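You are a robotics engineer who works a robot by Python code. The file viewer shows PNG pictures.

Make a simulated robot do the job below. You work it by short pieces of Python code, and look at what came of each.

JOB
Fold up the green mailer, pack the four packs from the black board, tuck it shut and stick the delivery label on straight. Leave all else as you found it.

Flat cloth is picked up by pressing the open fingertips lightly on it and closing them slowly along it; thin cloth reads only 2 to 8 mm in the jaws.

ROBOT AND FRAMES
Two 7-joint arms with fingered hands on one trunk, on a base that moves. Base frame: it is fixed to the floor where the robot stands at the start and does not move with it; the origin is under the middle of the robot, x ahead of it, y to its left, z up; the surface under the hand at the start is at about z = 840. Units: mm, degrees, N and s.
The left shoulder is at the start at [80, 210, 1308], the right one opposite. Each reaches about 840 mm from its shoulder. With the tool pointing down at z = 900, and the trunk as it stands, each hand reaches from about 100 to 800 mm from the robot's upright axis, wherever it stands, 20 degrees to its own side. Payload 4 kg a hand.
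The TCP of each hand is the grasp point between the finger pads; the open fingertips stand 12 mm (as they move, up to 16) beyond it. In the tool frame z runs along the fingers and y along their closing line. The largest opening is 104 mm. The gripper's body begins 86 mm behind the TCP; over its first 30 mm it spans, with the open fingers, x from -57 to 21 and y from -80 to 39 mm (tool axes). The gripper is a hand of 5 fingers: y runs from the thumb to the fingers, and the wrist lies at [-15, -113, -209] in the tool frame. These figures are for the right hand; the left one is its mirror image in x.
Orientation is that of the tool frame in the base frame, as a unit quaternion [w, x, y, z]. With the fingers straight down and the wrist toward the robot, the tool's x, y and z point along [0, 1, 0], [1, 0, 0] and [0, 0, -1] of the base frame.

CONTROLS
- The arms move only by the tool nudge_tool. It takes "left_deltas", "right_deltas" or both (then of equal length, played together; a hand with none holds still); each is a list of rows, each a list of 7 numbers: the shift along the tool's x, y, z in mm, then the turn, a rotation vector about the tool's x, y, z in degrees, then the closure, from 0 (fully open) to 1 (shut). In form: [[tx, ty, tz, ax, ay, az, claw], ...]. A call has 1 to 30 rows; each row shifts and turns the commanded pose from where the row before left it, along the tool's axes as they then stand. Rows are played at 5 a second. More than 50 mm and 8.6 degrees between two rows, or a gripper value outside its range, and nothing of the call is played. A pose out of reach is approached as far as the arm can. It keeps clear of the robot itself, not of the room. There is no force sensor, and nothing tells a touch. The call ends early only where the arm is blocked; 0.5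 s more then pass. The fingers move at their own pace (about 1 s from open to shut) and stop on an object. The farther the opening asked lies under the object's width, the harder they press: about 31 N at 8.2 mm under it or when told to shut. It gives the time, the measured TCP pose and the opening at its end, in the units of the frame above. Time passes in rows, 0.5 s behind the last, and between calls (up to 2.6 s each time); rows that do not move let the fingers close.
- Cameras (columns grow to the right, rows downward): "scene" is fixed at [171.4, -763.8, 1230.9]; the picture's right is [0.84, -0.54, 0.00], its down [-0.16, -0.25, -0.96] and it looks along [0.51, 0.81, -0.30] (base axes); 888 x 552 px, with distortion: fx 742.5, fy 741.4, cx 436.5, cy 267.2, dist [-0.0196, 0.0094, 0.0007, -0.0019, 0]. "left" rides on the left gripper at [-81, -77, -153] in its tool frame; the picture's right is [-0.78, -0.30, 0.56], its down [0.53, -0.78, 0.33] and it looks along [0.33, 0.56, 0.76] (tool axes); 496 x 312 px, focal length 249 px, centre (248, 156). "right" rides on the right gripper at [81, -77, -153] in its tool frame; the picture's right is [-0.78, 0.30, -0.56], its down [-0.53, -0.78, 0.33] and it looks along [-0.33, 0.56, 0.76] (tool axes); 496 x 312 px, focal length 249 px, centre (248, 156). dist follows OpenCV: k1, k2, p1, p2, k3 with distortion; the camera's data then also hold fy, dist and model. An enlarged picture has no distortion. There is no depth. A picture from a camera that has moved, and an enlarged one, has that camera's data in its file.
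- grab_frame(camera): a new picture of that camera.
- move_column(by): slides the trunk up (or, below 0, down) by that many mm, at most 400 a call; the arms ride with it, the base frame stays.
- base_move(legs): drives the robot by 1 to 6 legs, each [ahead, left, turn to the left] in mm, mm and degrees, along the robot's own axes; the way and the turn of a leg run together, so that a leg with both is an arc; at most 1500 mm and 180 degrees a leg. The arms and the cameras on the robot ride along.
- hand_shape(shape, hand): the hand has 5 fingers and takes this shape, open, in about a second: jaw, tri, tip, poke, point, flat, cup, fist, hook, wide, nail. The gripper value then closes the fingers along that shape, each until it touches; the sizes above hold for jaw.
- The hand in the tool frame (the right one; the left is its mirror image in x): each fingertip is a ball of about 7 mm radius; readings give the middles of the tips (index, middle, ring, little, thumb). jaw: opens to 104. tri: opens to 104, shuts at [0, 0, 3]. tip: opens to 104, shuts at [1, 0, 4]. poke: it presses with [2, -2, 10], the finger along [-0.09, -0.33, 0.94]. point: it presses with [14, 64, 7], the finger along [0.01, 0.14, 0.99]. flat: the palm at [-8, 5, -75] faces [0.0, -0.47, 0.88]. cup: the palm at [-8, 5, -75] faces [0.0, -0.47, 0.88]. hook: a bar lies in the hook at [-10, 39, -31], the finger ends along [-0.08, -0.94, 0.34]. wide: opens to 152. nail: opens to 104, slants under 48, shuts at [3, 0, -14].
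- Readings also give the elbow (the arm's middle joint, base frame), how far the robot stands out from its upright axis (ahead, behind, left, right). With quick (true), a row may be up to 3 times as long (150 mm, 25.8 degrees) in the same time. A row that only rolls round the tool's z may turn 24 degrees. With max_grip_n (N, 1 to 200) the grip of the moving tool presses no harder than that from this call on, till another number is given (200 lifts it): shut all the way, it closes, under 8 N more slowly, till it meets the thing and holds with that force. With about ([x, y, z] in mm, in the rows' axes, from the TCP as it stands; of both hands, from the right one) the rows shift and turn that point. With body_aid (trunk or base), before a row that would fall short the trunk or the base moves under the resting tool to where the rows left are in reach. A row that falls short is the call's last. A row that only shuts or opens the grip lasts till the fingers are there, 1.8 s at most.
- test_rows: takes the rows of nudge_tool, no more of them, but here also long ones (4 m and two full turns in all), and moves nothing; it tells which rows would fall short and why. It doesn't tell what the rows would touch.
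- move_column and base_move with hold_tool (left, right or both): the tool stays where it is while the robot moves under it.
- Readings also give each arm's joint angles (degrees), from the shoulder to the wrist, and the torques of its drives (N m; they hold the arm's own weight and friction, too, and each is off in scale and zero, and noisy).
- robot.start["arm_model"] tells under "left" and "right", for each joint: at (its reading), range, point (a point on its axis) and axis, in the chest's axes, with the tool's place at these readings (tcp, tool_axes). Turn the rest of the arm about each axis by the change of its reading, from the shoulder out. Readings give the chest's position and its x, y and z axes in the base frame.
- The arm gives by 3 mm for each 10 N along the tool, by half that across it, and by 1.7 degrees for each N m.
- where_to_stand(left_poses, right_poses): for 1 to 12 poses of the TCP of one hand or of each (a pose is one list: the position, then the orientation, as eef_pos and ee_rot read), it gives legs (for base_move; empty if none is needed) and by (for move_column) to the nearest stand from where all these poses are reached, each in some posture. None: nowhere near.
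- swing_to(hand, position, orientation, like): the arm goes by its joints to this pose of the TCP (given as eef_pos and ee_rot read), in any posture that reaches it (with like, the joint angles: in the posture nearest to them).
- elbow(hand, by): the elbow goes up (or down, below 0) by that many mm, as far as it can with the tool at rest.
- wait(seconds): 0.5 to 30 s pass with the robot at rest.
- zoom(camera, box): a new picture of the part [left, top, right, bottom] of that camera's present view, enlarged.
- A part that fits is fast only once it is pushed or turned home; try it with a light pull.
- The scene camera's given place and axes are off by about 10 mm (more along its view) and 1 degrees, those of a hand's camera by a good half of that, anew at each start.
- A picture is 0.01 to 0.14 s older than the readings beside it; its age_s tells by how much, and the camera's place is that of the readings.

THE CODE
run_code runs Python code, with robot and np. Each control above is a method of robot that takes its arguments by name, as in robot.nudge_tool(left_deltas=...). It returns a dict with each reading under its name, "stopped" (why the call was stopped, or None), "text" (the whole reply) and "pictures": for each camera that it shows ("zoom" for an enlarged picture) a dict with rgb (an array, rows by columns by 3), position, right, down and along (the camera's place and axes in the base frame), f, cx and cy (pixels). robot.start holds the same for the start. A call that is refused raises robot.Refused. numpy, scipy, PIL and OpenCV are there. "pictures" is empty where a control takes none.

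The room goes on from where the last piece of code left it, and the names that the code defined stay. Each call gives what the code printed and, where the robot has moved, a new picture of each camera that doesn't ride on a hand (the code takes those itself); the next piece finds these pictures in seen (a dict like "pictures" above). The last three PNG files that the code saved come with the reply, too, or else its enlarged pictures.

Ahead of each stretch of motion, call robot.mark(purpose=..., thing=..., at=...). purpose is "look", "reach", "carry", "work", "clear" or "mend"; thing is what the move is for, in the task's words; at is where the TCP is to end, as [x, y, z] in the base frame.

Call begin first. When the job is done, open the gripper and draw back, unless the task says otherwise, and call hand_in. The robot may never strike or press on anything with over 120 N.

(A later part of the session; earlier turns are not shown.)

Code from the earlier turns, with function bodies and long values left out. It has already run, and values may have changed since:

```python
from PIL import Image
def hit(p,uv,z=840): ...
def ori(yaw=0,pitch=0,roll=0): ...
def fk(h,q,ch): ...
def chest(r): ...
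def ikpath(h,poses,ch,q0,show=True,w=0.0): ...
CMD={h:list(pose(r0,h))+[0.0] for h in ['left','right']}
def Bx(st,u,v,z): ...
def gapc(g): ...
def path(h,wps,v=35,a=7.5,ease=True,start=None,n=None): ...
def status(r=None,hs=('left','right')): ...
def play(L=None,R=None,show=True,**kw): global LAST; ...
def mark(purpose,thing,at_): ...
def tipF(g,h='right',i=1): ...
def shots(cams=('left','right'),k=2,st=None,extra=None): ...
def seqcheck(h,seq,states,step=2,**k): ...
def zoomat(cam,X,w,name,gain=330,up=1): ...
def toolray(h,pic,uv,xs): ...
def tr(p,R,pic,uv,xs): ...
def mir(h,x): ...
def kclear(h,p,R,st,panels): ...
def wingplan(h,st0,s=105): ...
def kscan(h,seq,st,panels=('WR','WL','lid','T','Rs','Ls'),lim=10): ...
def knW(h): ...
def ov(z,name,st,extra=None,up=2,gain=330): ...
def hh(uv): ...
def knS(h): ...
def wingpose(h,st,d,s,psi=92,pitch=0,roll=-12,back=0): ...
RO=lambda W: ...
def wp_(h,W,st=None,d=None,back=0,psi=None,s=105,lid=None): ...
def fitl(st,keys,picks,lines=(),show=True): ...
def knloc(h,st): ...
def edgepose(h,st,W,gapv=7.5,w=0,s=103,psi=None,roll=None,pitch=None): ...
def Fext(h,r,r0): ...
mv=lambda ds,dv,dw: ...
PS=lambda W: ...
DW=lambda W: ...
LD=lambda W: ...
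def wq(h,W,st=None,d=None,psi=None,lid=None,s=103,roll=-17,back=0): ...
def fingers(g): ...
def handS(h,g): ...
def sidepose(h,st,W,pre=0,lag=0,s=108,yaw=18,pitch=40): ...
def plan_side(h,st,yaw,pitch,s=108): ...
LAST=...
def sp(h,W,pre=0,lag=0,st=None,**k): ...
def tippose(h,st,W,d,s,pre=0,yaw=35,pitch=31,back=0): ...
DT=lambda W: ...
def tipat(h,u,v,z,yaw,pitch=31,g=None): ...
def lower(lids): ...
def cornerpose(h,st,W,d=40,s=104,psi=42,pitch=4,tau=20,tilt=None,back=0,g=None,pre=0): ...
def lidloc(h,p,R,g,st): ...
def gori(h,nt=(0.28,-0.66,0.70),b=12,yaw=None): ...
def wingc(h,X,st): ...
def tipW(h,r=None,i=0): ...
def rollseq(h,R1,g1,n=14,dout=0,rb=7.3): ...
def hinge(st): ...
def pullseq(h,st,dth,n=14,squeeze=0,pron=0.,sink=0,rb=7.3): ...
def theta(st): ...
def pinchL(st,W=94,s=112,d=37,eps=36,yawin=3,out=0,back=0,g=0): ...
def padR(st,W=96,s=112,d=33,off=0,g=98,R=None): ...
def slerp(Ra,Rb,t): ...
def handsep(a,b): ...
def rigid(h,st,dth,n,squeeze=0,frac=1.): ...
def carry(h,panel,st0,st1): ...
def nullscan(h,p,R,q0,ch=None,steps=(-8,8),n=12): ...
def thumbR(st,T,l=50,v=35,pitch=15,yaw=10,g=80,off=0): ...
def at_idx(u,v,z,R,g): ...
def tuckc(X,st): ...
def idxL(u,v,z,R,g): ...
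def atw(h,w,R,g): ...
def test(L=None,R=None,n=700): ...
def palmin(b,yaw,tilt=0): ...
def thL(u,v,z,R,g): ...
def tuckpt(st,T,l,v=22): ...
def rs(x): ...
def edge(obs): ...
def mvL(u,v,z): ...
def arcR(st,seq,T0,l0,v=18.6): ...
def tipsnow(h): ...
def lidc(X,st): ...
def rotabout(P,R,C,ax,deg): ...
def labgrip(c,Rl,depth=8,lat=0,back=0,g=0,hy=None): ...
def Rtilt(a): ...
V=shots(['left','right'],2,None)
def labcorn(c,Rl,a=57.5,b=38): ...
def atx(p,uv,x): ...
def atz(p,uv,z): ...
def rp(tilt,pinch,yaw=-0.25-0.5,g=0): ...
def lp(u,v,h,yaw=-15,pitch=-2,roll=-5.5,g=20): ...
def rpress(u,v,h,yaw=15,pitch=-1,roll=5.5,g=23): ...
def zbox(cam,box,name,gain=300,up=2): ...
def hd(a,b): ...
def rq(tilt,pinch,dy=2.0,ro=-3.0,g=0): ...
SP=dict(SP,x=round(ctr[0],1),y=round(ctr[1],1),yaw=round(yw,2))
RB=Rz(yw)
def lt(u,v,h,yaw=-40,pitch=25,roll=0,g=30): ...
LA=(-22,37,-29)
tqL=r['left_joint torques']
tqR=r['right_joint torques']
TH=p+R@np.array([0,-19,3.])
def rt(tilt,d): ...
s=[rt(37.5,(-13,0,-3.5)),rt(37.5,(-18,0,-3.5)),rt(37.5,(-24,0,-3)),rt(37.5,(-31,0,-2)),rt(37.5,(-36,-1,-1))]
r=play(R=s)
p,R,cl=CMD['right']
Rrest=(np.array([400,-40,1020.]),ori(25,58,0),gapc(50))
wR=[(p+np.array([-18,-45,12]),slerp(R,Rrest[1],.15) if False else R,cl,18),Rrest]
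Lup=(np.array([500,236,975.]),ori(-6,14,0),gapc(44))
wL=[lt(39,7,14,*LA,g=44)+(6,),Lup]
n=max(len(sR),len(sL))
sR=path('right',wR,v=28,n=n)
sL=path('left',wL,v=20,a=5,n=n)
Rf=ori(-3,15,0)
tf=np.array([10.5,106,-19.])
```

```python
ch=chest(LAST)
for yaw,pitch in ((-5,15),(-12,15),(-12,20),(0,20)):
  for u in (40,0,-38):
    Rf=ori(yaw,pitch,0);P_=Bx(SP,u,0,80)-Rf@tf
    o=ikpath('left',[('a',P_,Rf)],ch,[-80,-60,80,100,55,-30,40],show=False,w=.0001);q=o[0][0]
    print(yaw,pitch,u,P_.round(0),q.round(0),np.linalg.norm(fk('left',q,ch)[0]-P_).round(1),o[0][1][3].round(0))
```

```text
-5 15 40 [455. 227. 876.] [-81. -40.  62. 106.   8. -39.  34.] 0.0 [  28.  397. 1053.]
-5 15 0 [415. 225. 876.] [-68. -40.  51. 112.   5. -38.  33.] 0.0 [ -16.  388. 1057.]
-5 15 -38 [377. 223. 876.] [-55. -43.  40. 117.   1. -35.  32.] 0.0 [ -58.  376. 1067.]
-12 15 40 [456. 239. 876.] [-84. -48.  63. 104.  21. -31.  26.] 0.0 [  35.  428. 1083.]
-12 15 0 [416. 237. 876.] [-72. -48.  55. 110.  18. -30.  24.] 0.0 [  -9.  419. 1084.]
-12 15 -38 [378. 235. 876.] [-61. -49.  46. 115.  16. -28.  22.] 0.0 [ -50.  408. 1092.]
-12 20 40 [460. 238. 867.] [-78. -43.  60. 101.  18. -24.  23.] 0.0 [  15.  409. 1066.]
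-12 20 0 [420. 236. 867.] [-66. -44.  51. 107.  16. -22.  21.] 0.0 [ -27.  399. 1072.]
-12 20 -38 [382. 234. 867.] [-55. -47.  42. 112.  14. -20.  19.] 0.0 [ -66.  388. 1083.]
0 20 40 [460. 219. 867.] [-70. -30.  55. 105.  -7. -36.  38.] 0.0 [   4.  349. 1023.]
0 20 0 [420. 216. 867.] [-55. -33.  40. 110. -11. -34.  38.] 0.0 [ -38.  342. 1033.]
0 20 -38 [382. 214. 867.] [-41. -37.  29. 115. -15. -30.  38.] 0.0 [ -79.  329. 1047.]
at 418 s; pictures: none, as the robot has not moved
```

```python
Lup=(np.array([478,240,962.]),ori(-12,18,0),gapc(44))
qT=ikpath('left',[('a',Lup[0],Lup[1])],ch,[-84,-48,63,104,21,-31,26],show=False,w=.0001)[0][0]
w0=lt(39,7,16,*LA,g=44)
q1=ikpath('left',[('a',w0[0],w0[1])],ch,LAST['left_joint angles'],show=False,w=.0001)[0][0];print(q1.round(0),qT.round(0))
wL=[w0+(6,)]
for t in (.25,.5,.75):
    pp,RR_,_,_=fk('left',q1+(qT-q1)*t,ch);wL.append((pp,RR_,gapc(44)))
wL.append(Lup)
sL=path('left',wL,v=20,a=5);n=len(sL);sR=path('right',wR,v=28,n=n);print(n,len(sR))
print([handsep(a,b) for a,b in zip(sL,sR)][::2])
print([(p+R@tipF(44,'left',4)).round(0).tolist() for p,R,c in sL])
seqcheck('left',sL,SP,step=2,w=.0001)
Rf=ori(-10,16,0)
test(L=sL,R=sR,n=100)
test(L=sL+path('left',[(Bx(SP,u,0,80)-Rf@tf,Rf,0) for u in (0,-38,40)],start=Lup),n=200)
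```

```text
[-104.  -57.   77.   76.  -21.   18.  105.] [-90. -55.  75. 112.  30. -39.  27.]
15 15
['cam-idx 30', 'cam-idx 50', 'cam-idx 78', 'cam-idx 91', 'cam-idx 108', 'cam-idx 133', 'cam-idx 169', 'cam-idx 194']
[[552.0, 236.0, 919.0], [552.0, 236.0, 923.0], [552.0, 236.0, 929.0], [552.0, 236.0, 936.0], [553.0, 237.0, 944.0], [557.0, 243.0, 954.0], [560.0, 249.0, 960.0], [555.0, 255.0, 963.0], [544.0, 259.0, 964.0], [528.0, 259.0, 962.0], [509.0, 259.0, 958.0], [491.0, 257.0, 955.0], [472.0, 252.0, 953.0], [458.0, 248.0, 951.0], [451.0, 246.0, 950.0]]
0        [-104  -54   78   73  -22   20  102]  el [ 118  440 1104] wr [ 398  375 1016] ['lid:th_tip -3'] 
2        [-104  -55   77   75  -20   19  103]  el [ 119  446 1111] wr [ 398  375 1026] ['lid:th_tip 6'] 
4        [-103  -58   77   78  -19   16  104]  el [ 118  452 1121] wr [ 396  373 1040] [] 
6        [-100  -55   77   86  -22    3   98]  el [ 101  449 1112] wr [ 380  351 1056] [] 
8        [-99 -62  71  95 -20 -12  97]  el [ 101  468 1144] wr [ 360  329 1079] [] 
10       [-97 -64  70 103   4 -23  70]  el [  91  473 1152] wr [ 338  310 1101] [] 
12       [-94 -64  70 109  18 -31  51]  el [  80  474 1152] wr [ 321  296 1118] [] 
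14       [-93 -64  70 112  25 -35  42]  el [  76  474 1152] wr [ 312  291 1126] [] 
every row is in reach
left fingertips at the last pose, as now bent (base frame): [[505.0, 228.0, 96
every row is in reach
left fingertips at the last pose, as now bent (base frame): [[484.0, 224.0, 878.0], [487.0, 241.0, 878.0], [490.0, 258.0, 882.0], [491.0, 273.0, 895.0], [430.0, 240.0, 865.0]]
at 418 s; pictures: scene
```

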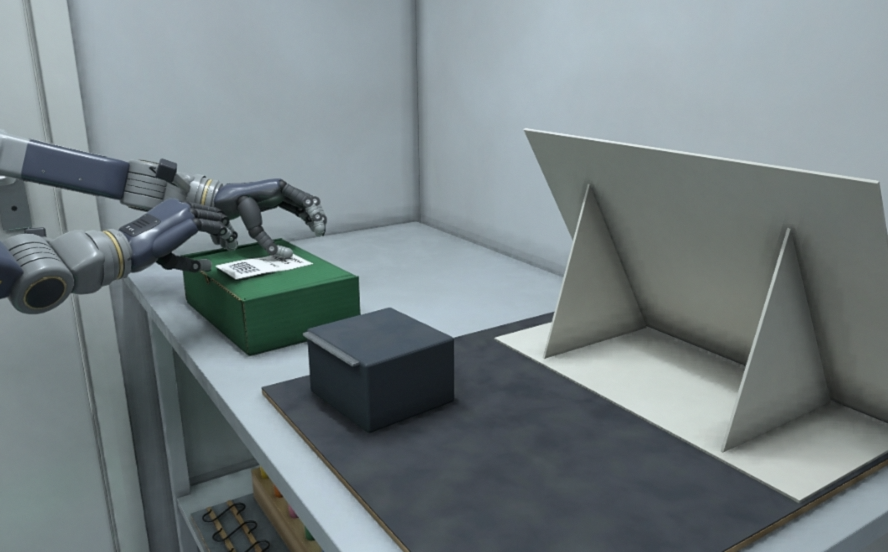

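```python
mark('reach','delivery label, to press it flat',Lup[0])
r=play(L=sL,R=sR)
r=robot.hand_shape(shape='flat',hand='left');LAST=r;CMD['left'][2]=0.0
status(r,['left']);print(r['left_shape'])
print(tipsnow('left'))
ps3=zoomat('scene',Bx(SP,-30,0,100),220,'z2.png',gain=260)
V.update(shots(('left',),2,None))
```

```text
rows 15 t 422.2 chest [-23.4, -3.7, 1278.6] 
left pos [477.3 239.  961.2] err [-0.7 -1.  -0.8] rot err [ 0.1 -0.1  0.1] gap 43.1 q [-94.4, -66.7, 67.7, 112.2, 21.1, -33.6, 48.1] el [81.5, 480.3, 1168.2]
   tips [[-5.3, 28.5, 4.3], [10.6, 28.5, 4.2], [27.5, 29.7, 1.3], [42.9, 32.1, -11.6], [-0.2, -30.0, 3.6]] tq [-1.41, -9.7, 4.29, 4.09, -0.48, 0.82, 0.08]
right pos [ 399.8  -40.9 1019.2] err [-0.2 -0.9 -0.8] rot err [0.1 0.2 0.3] gap 48.7 q [-39.9, -25.0, 8.7, 114.3, 40.5, 6.9, -37.0] el [-67.5, -302.8, 1016.0]
   tips [[5.4, 32.0, 4.3], [-11.0, 32.0, 3.8], [-27.7, 32.4, 0.6], [-42.7, 33.8, -11.8], [-0.1, -32.7, 2.7]] tq [1.19, 0.9, -0.01, 6.68, -0.05, 1.08, -0.09]
left pos [477.6 238.9 961.3] err [-0.4 -1.1 -0.7] rot err [ 0.1 -0.2  0.1] gap 96.1 q [-94.4, -66.8, 67.7, 112.2, 21.1, -33.5, 48.3] el [81.5, 480.3, 1168.2]
   tips [[-10.5, 91.0, -18.1], [10.6, 102.8, -17.3], [32.4, 90.3, -17.7], [52.9, 69.8, -30.1], [-45.8, 52.6, -45.3]] tq [-0.69, -9.3, 4.67, 4.26, -0.71, 0.88, 0.09]
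flat
(array([[ 555.,  212., 1008.],
       [ 571.,  231., 1010.],
       [ 564.,  254., 1008.],
       [ 545.,  279., 1012.],
       [ 506.,  188., 1022.]]), array([[-11.,  91., -19.],
       [ 11., 103., -17.],
       [ 32.,  91., -19.],
       [ 52.,  70., -30.],
       [-45.,  55., -45.]]))
at 423 s; pictures: scene, z2.png, left.png
```

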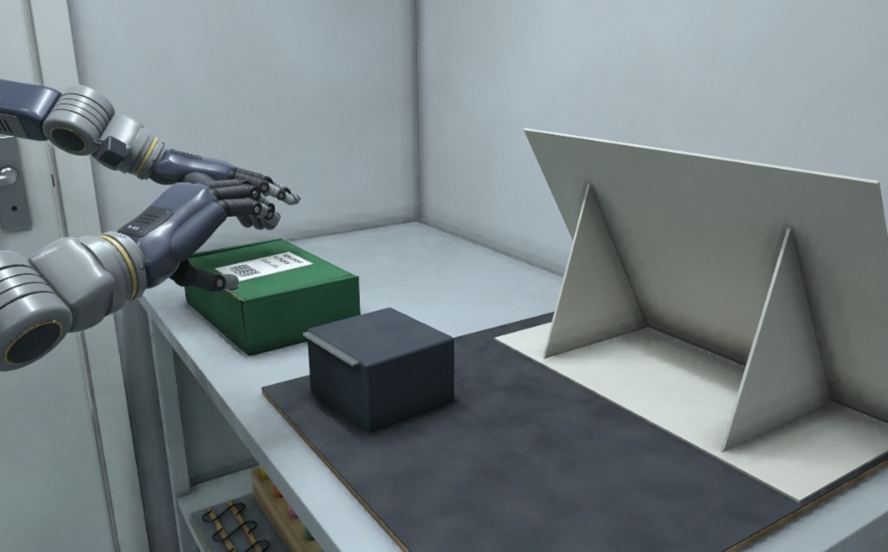

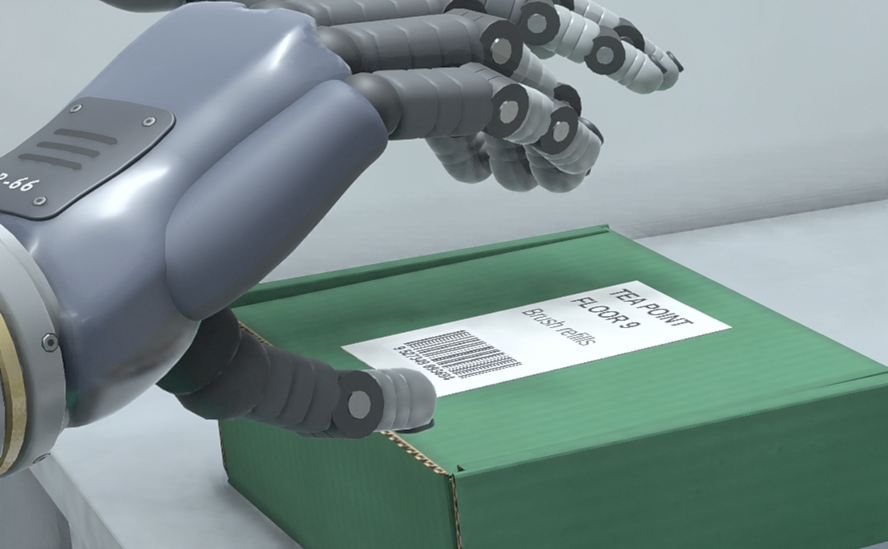

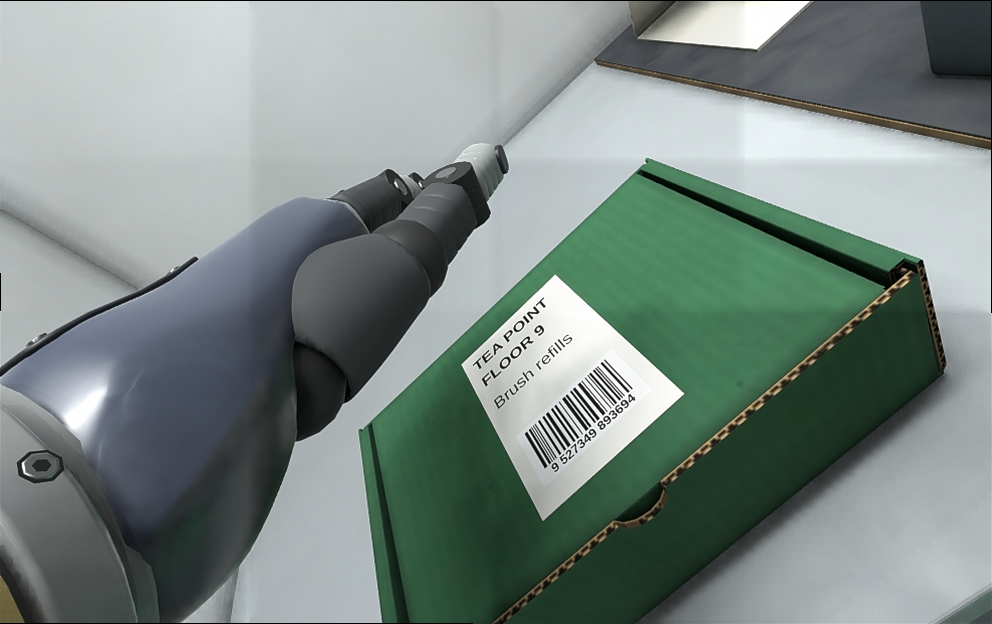

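```python
pL=V['left'];z=915.5
cs=[hit(pL,uv,z) for uv in ((543,520),(683,394),(555,275),(461,364))]
print([(RB.T@(x-Bx(SP,0,0,73.5))).round(1).tolist() for x in cs])
print('label',hd(cs[0],cs[3]),hd(cs[1],cs[2]),hd(cs[1],cs[0])-90,hd(cs[2],cs[3])-90)
print('box right wall',hd(hit(pL,(922,260),z),hit(pL,(647,159),z)),'front',hd(hit(pL,(912,272),z),hit(pL,(497,622),z))-90,'back',hd(hit(pL,(640,170),z),hit(pL,(369,424),z))-90)
Tf=np.array([[-10.7,91,-18.4],[10.7,102.8,-17.2],[32.3,90.5,-18.2],[52.5,70,-30],[-45.5,53.5,-45.2]])
def lf(u,v,h,yaw=-4,pitch=10):
    R=ori(yaw,pitch,0);t=np.array([10.7,96,-18.]);return Bx(SP,u,v,73.5+7.5+h)-R@t,R,0.0
w=lf(0,1,0);print(((w[0]+Tf@w[1].T-Bx(SP,0,0,73.5))@RB).round(1))
s=path('left',[lf(0,1,14),lf(0,1,-6),lf(-38,1,-6),lf(39,1,-6)]);test(L=s,n=100)
o=ikpath('left',[(str(i),x[0],x[1]) for i,x in enumerate(s[::3])],chest(LAST),LAST['left_joint angles'],w=.0001)
```

```text
[[-58.8, 33.1, 0.5], [-57.2, -41.9, 0.5], [60.7, -39.6, 0.5], [60.2, 37.7, 0.5]]
label 5.21 4.17 4.260000000000005 3.3799999999999955
box right wall 3.43 front 2.950000000000003 back 2.4099999999999966
[[ -7.6 -19.6   7. ]
 [  6.8   0.2   7.9]
 [ -2.8  23.1   6.7]
 [-22.4  45.9  14.8]
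 [-53.1 -49.1  26.9]]
every row is in reach
left fingertips at the last pose, as now bent (base frame): [[546.0, 208.0, 91
0              [-93. -62.  69. 114.  23. -39.  44.] err 0.0 0.0 elbow [  71.  471. 1145.] wrist [ 303.  281. 1126.]
1              [-86. -50.  59. 113.   9. -47.  47.] err 0.0 0.0 elbow [  41.  438. 1094.] wrist [ 274.  249. 1076.]
2              [-81. -49.  54. 115.   5. -45.  47.] err 0.0 0.0 elbow [  21.  432. 1091.] wrist [ 257.  248. 1068.]
at 423 s; pictures: scene
```

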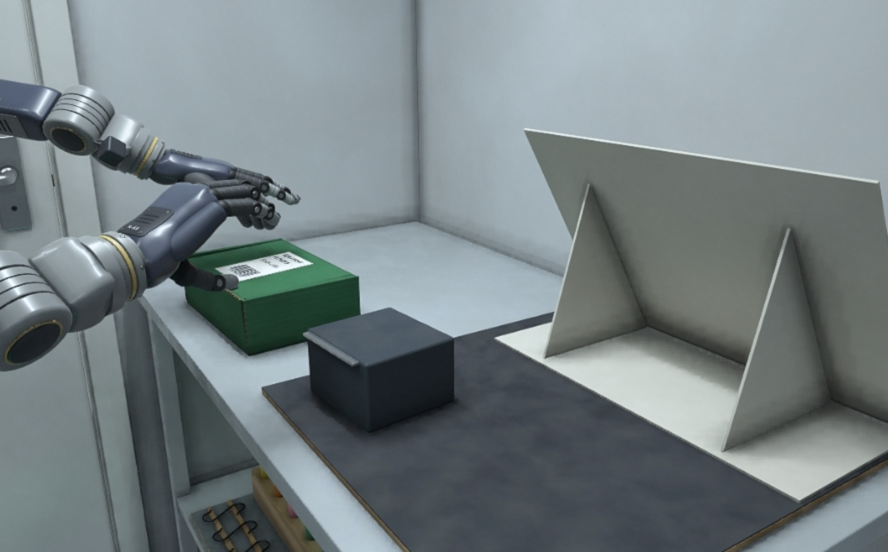

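```python
def lf(u,v,h,yaw=0,pitch=10):
    R=ori(yaw,pitch,0);t=np.array([10.7,96,-18.]);return Bx(SP,u,v,73.5+7.5+h)-R@t,R,0.0
s=path('left',[lf(40,-2,9)+(20,)],v=20)
mark('work','press the delivery label on',lf(40,-2,-7)[0])
r=play(L=s,show=False);tqL=r['left_joint torques']
s=path('left',[lf(40,-2,0)+(5,),lf(40,-2,-7)],v=3.5,ease=False)
r=play(L=s);print('F',Fext('left',r,tqL).round(1))
print([(RB.T@(tipW('left',i=i)-Bx(SP,0,0,73.5))).round(1).tolist() for i in range(5)])
ps3=zoomat('scene',Bx(SP,0,0,90),140,'z2.png',gain=260)
V.update(shots(('left',),2,None))
```

```text
rows 4 t 426.8 chest [-23.6, -4.1, 1278.6] 
left pos [462.7 214.9 881.6] err [ 1.  -1.5  0.5] rot err [ 0.1 -0.5  0. ] gap 0.0 q [-92.7, -40.7, 67.8, 106.6, 6.0, -50.8, 44.4] el [65.9, 403.8, 1056.2]
   tips [[-11.5, 96.9, -24.1], [10.6, 107.1, -21.2], [33.0, 97.2, -24.1], [54.4, 73.0, -32.9], [-41.3, 55.6, -47.4]] tq [-0.6, -6.24, 2.85, 6.08, -0.65, 0.76, 0.13]
F [ 1.3  0.7 -0.2]
[[39.2, -25.8, 7.9], [50.9, -4.2, 6.9], [41.8, 18.7, 8.0], [17.6, 41.4, 12.3], [-7.2, -53.2, 23.3]]
at 427 s; pictures: scene, z2.png, left.png
```

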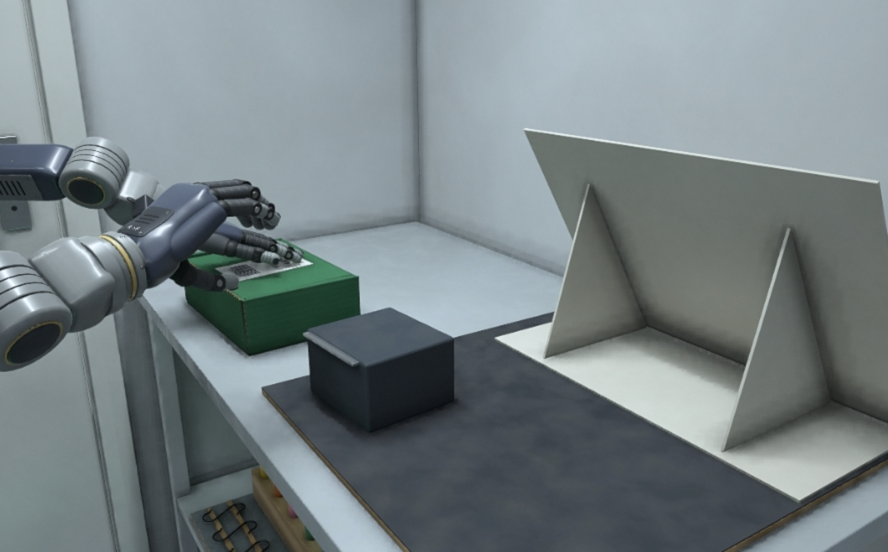

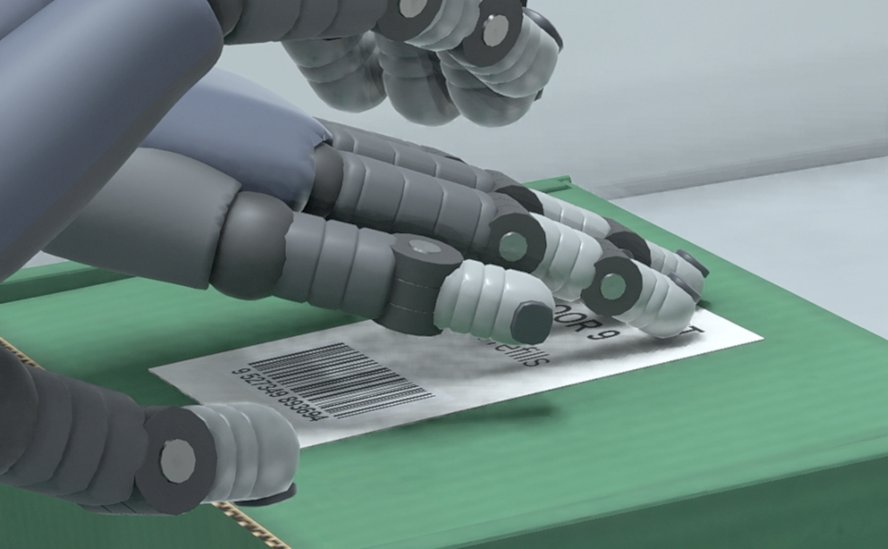

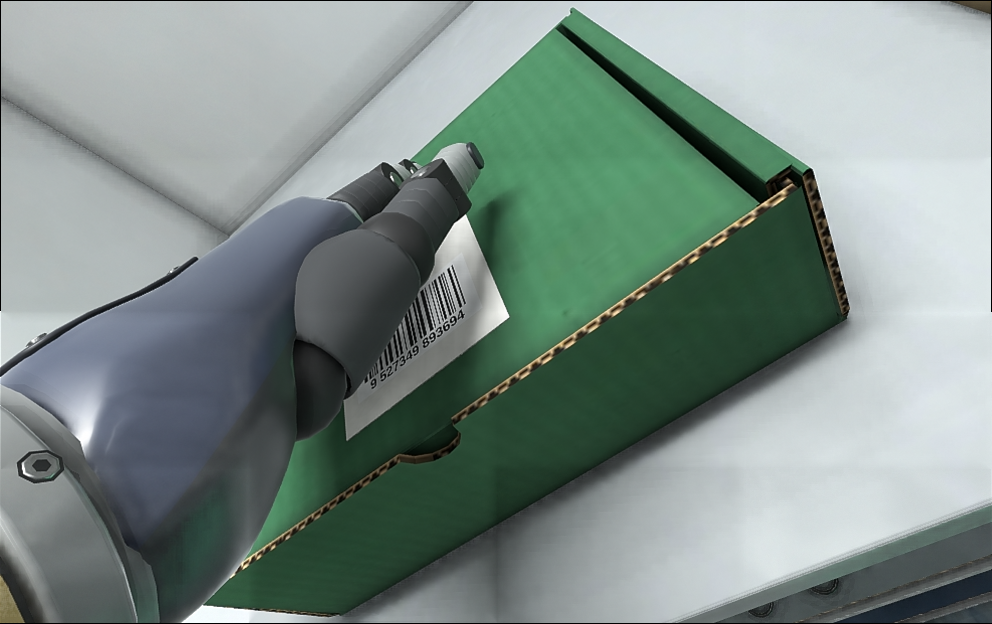

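```python
s=path('left',[lf(39,-1,-13)],v=3,ease=False)
r=play(L=s);print('F',Fext('left',r,tqL).round(1))
print([(RB.T@(tipW('left',i=i)-Bx(SP,0,0,73.5))).round(1).tolist() for i in range(5)])
ps3=zoomat('scene',Bx(SP,0,0,90),140,'z2.png',gain=260)
```

```text
rows 3 t 427.9 chest [-22.5, -4.3, 1280.4] 
left pos [462.2 216.6 877.9] err [ 1.5 -0.8  2.8] rot err [ 0.  -1.2 -0.2] gap 0.0 q [-91.4, -40.1, 66.5, 106.1, 4.7, -49.3, 44.7] el [60.5, 401.7, 1057.2]
   tips [[-12.0, 96.7, -25.4], [10.3, 109.2, -23.2], [33.1, 97.6, -25.5], [54.4, 73.0, -32.9], [-41.3, 55.6, -47.4]] tq [-0.79, -5.85, 1.88, 4.45, -0.33, 0.22, 0.08]
F [-0.1  1.1  4.8]
[[37.7, -24.7, 6.6], [51.7, -3.1, 6.9], [41.1, 20.3, 6.9], [16.8, 43.0, 9.4], [-8.4, -51.5, 20.2]]
at 428 s; pictures: scene, z2.png
```

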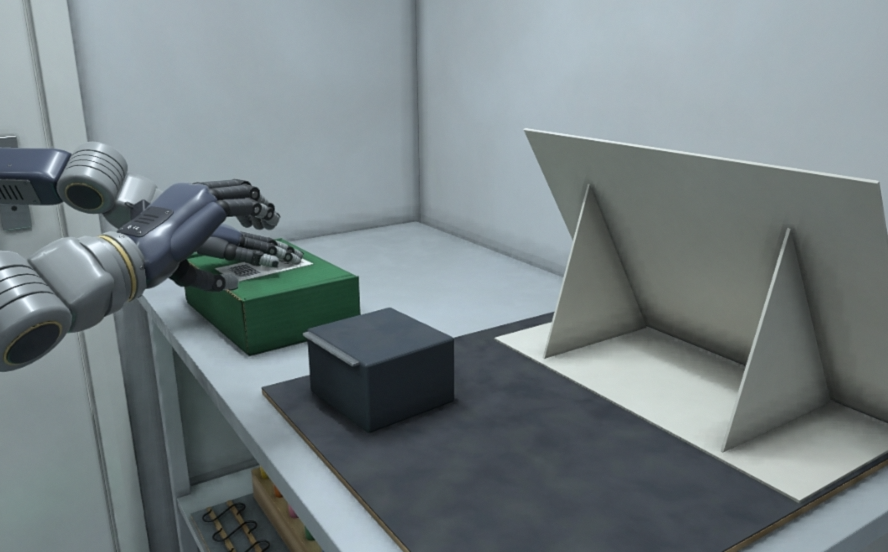

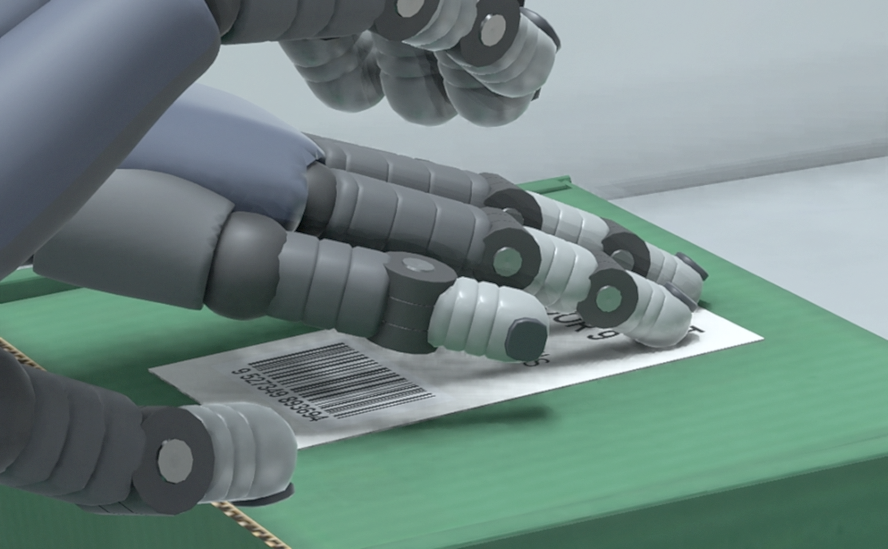

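```python
s=path('left',[lf(39,-1,-21)],v=3,ease=False);s+= [s[-1]]
r=play(L=s,show=False);print('far F',Fext('left',r,tqL).round(1),[(RB.T@(tipW('left',i=i)-Bx(SP,0,0,73.5))).round(1).tolist() for i in range(5)])
def dab(u0,u1,v=-1):
    s=path('left',[lf(u0,v,-2)+(10,),lf(u0*.8+u1*.2,v,4)+(10,),lf(u0*.2+u1*.8,v,4)+(14,),lf(u1,v,-3)+(9,),lf(u1,v,-21)+(5,)],v=10);return s+[s[-1]]
mark('work','press the middle of the delivery label',lf(-2,-1,-21)[0])
r=play(L=dab(39,-2));print('mid F',Fext('left',r,tqL).round(1),[(RB.T@(tipW('left',i=i)-Bx(SP,0,0,73.5))).round(1).tolist() for i in range(5)])
ps3=zoomat('scene',Bx(SP,0,0,90),140,'z2.png',gain=260)
V.update(shots(('left',),2,None))
```

```text
far F [ 3.1  1.5 10.7] [[37.9, -25.9, 6.6], [50.1, -3.7, 7.2], [41.2, 19.1, 7.0], [17.0, 41.0, 8.9], [-8.5, -52.7, 19.1]]
rows 13 t 432.3 chest [-22.4, -5.3, 1279.8] 
left pos [421.2 214.5 873.1] err [ 1.5 -0.7  6. ] rot err [ 0.2 -2.2 -0.1] gap 96.0 q [-78.6, -40.5, 53.5, 111.8, -2.9, -46.8, 47.8] el [18.5, 402.4, 1060.5]
   tips [[-12.0, 96.7, -25.4], [11.2, 108.5, -22.8], [32.6, 99.1, -24.2], [53.7, 73.3, -32.7], [-41.3, 55.6, -47.4]] tq [-1.35, -5.51, 0.34, 2.45, 0.64, -0.81, -0.01]
mid F [-1.9  2.9 11.4] [[-4.1, -24.7, 3.3], [9.3, -2.2, 3.3], [1.0, 19.7, 2.8], [-24.8, 42.3, 5.7], [-50.5, -51.5, 16.0]]
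at 432 s; pictures: scene, z2.png, left.png
```

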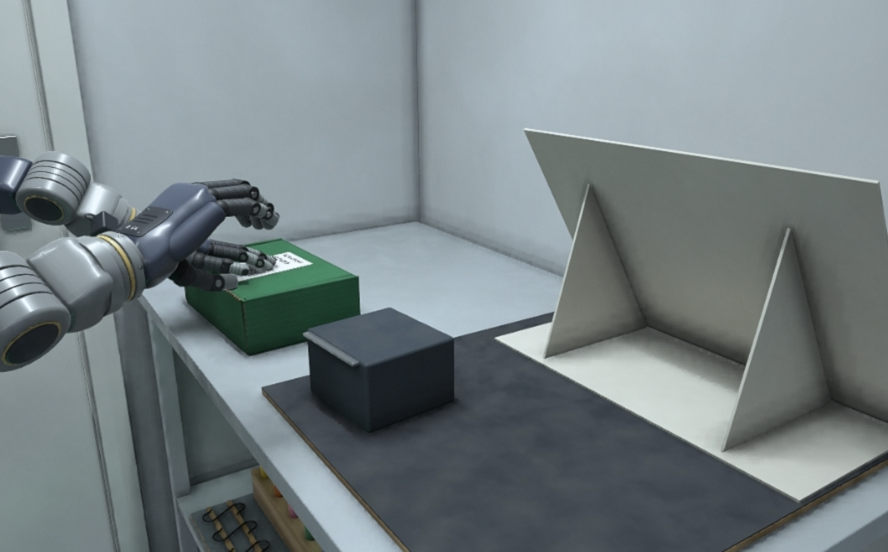

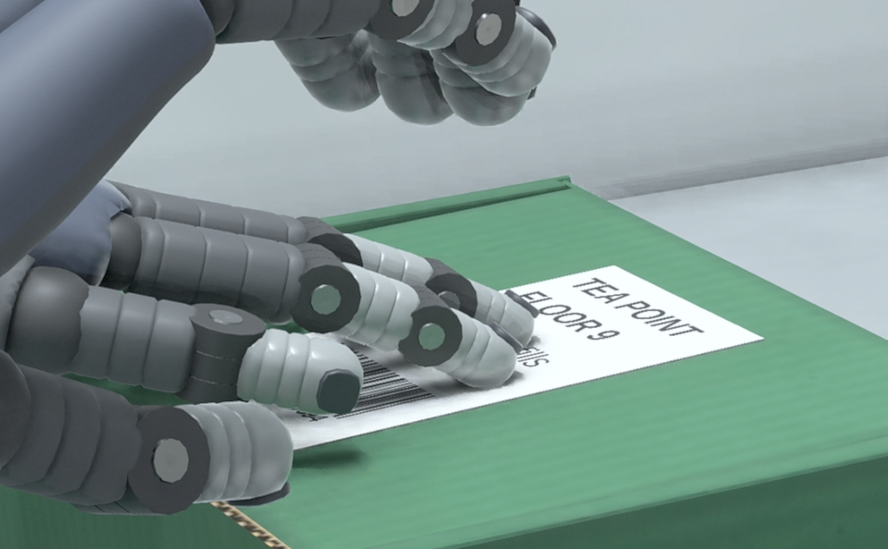

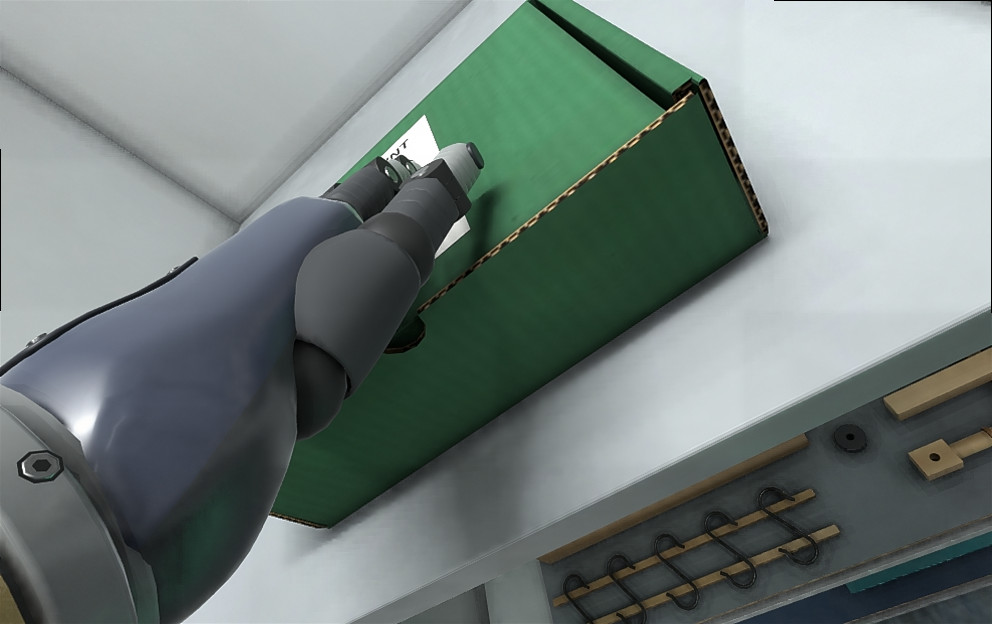

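```python
u0,u1,v=-2,-38,-1
s=path('left',[lf(u0,v,-3)+(10,),lf(-9,v,3,pitch=9)+(10,),lf(-31,v,3,pitch=7)+(14,),lf(u1,v,-5,pitch=6)+(9,),lf(u1,v,-24,pitch=6)+(5,)],v=10);s+=[s[-1]]
mark('work','press the near end of the delivery label',s[-1][0])
r=play(L=s);print('near F',Fext('left',r,tqL).round(1),[(RB.T@(tipW('left',i=i)-Bx(SP,0,0,73.5))).round(1).tolist() for i in range(5)])
ps3=zoomat('scene',Bx(SP,0,0,90),140,'z2.png',gain=260)
V.update(shots(('left','right'),2,None))
```

```text
rows 13 t 435.4 chest [-24.3, -4.9, 1277.8] 
left pos [382.4 211.4 878.8] err [ 0.8 -1.9  8.2] rot err [-0.1 -2.8  0.2] gap 96.0 q [-74.7, -44.8, 47.6, 118.0, -2.3, -50.6, 50.4] el [5.6, 412.3, 1077.6]
   tips [[-12.0, 96.7, -25.4], [11.2, 108.5, -22.8], [32.6, 99.1, -24.2], [55.6, 72.9, -33.1], [-41.3, 55.6, -47.4]] tq [-1.27, -5.67, -0.52, 2.22, 0.82, -0.78, 0.03]
near F [-0.4  3.6 12.9] [[-40.4, -25.2, 3.8], [-27.2, -2.6, 3.0], [-35.6, 19.2, 2.9], [-61.7, 43.6, 7.6], [-85.8, -52.2, 19.2]]
at 435 s; pictures: scene, z2.png, left.png, right.png
```

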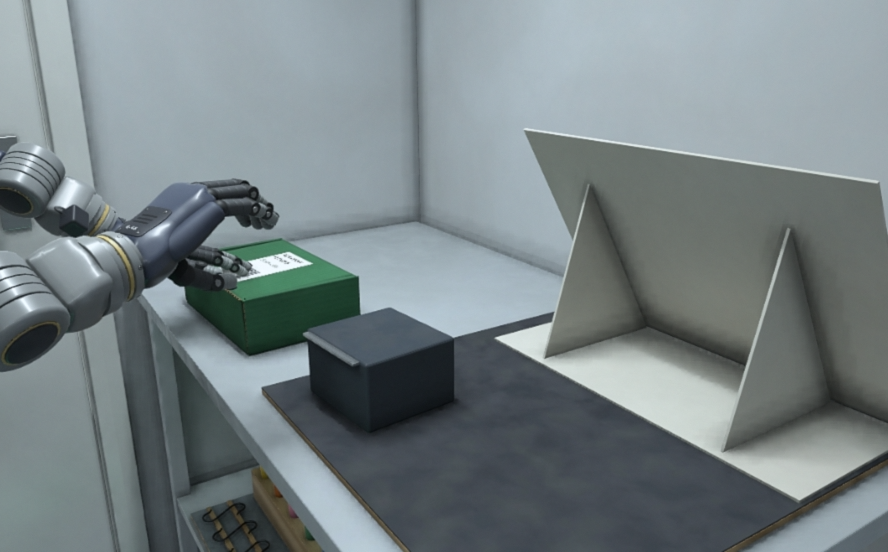

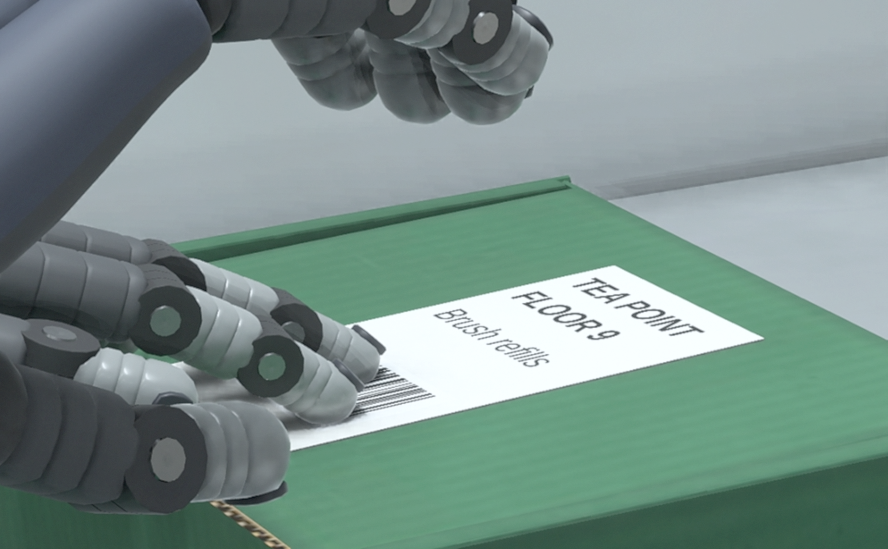

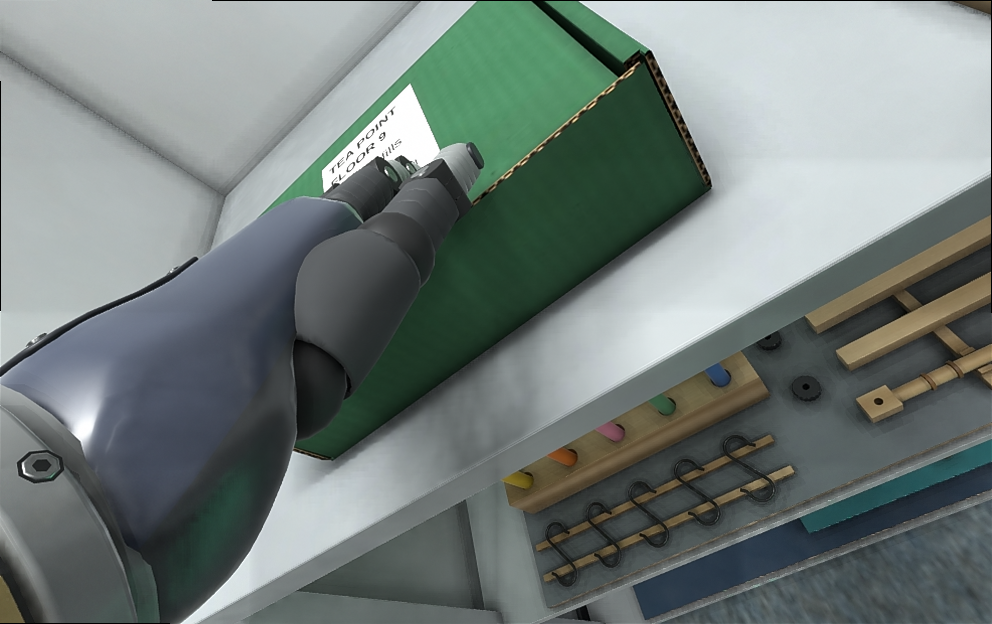

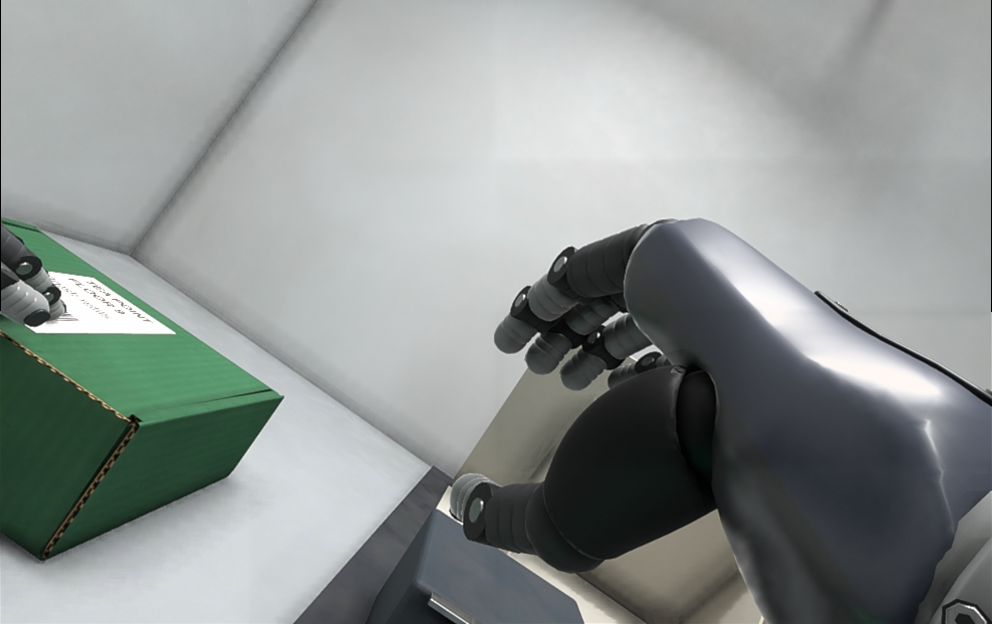

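```python
Lend=(np.array([385,285,1000.]),ori(-2,16,0),0.0)
sL=path('left',[lf(-38,-1,0,pitch=6)+(9,),lf(-42,3,35,pitch=8)+(18,),Lend],v=28)
p,R,_=CMD['right'];sR=path('right',[(p+np.array([-25,-60,20]),R,0.0)],n=len(sL))
test(L=sL,R=sR,n=60);seqcheck('left',sL[-3:],SP,step=2,w=.0001)
mark('clear','finished mailer',Lend[0])
r=play(L=sL,R=sR)
V.update(shots(('left','right'),2,None))
ps3=zoomat('scene',Bx(SP,0,0,50),230,'z2.png',gain=260)
```

```text
every row is in reach
left fingertips at the last pose, as n
0        [-73 -61  63 130  19 -50  44]  el [ -18  455 1139] wr [ 223  277 1156] [] 
2        [-68 -64  67 130  28 -44  36]  el [ -43  453 1153] wr [ 219  306 1170] [] 
rows 11 t 438.3 chest [-24.0, -4.3, 1278.4] 
left pos [ 385.   283.8 1001. ] err [ 0.  -1.2  1. ] rot err [-0.2 -0.5  0.3] gap 0.0 q [-62.4, -55.1, 68.0, 131.0, 30.3, -47.9, 24.9] el [-56.6, 418.0, 1116.1]
   tips [[-11.8, 96.7, -25.0], [11.5, 105.7, -19.9], [32.4, 96.7, -22.8], [53.8, 72.4, -32.8], [-41.3, 55.6, -47.4]] tq [-0.81, -6.52, 2.96, 5.13, -0.56, 1.0, 0.13]
right pos [ 374.5 -101.9 1039.3] err [-0.5 -1.9 -0.7] rot err [-0.1  0.1  0. ] gap 103.9 q [-52.6, -39.8, 23.6, 122.3, 41.2, 11.1, -26.3] el [-94.6, -368.9, 1058.9]
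   tips [[5.9, 59.1, 3.2], [-11.2, 58.7, 4.0], [-27.7, 58.4, 0.6], [-42.9, 56.8, -19.7], [-0.7, -59.8, 2.4]] tq [1.15, -1.82, 0.92, 6.63, -0.11, 1.15, -0.08]
at 438 s; pictures: scene, left.png, right.png, z2.png
```

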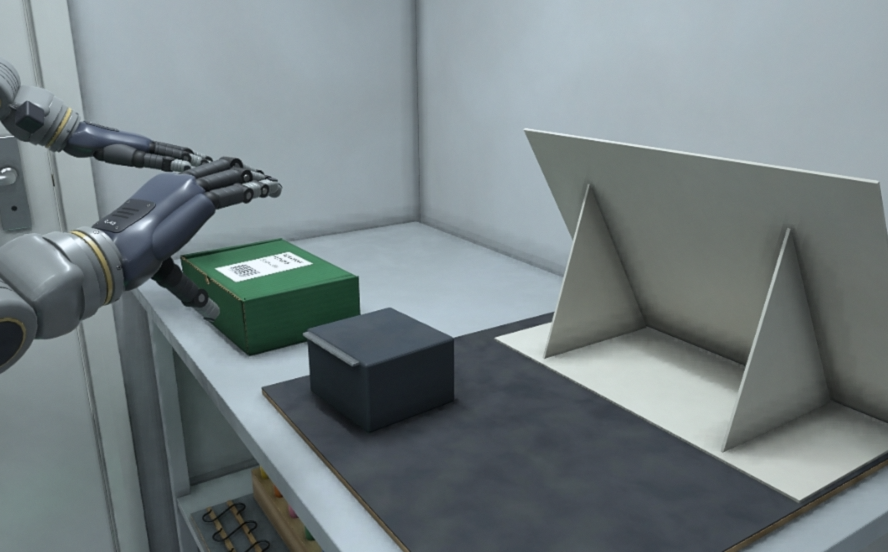

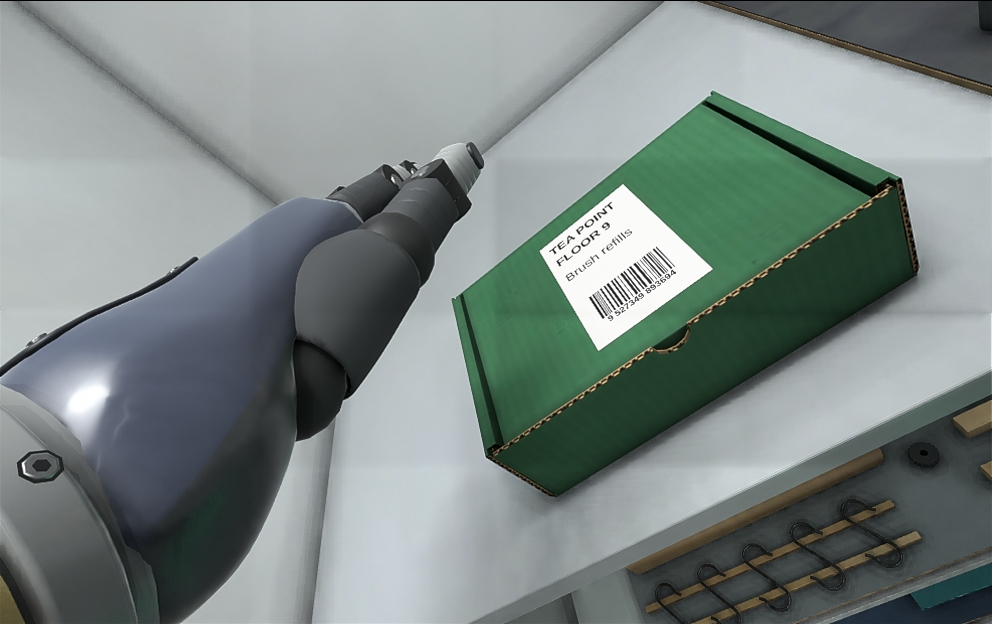

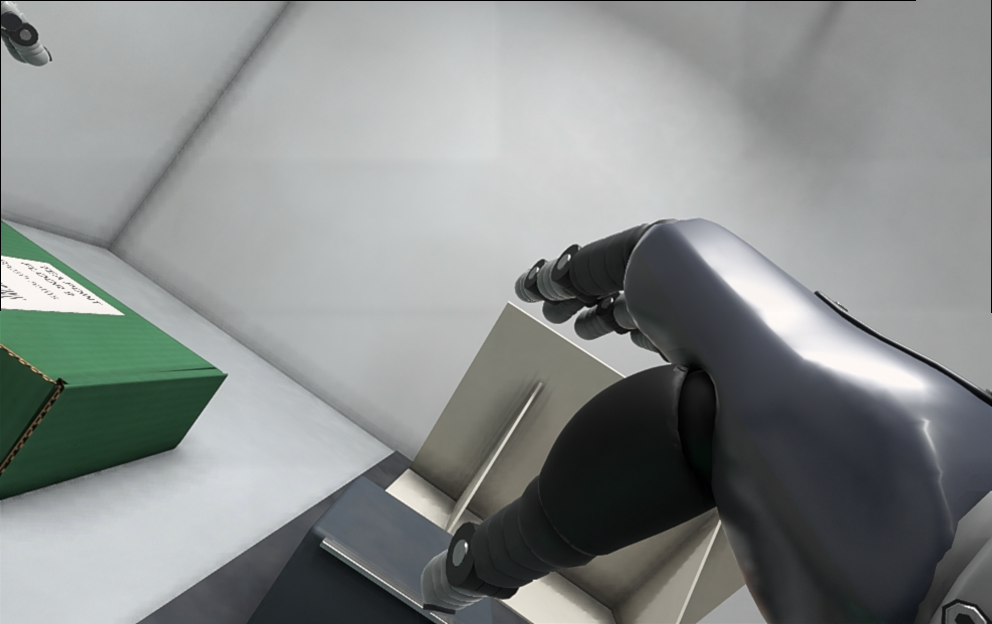

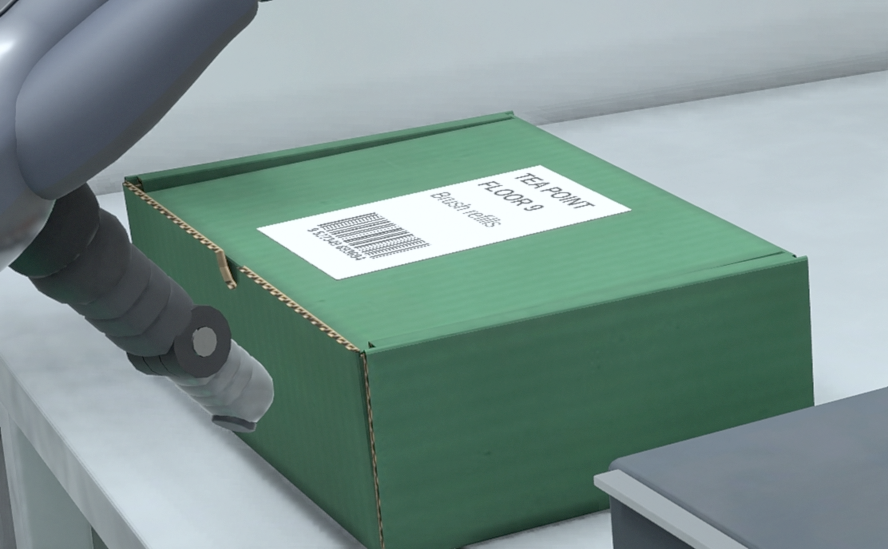

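```python
pl=zbox('left',[215,35,475,198],'z1.png',260)
ps3=zoomat('scene',Bx(SP,0,0,72),110,'z2.png',gain=235)
A=robot.start['pictures']['scene']['rgb'];B=robot.grab_frame(camera='scene')['pictures']['scene']['rgb']
Image.fromarray(np.vstack([A,B])).save('z3.png')
z=913.5;pL=V['left']
cs=[hit(pL,uv,z) for uv in ((598,351),(713,269),(625,184),(539,252))]
print('label',hd(cs[0],cs[3]),hd(cs[1],cs[2]),hd(cs[1],cs[0])-90,hd(cs[2],cs[3])-90,[(RB.T@(x-Bx(SP,0,0,73.5))).round(0)[:2].tolist() for x in cs])
z=915.5
print('box',hd(hit(pL,(901,177),z),hit(pL,(713,91),z)),hd(hit(pL,(486,456),z),hit(pL,(451,298),z)),hd(hit(pL,(891,185),z),hit(pL,(492,456),z))-90)
```

```text
label 4.89 3.6 4.010000000000005 3.2900000000000063 [[-60.0, 35.0], [-59.0, -41.0], [58.0, -40.0], [57.0, 38.0]]
box 3.47 3.16 3.3400000000000034
at 438 s; pictures: z1.png, z2.png, z3.png
```

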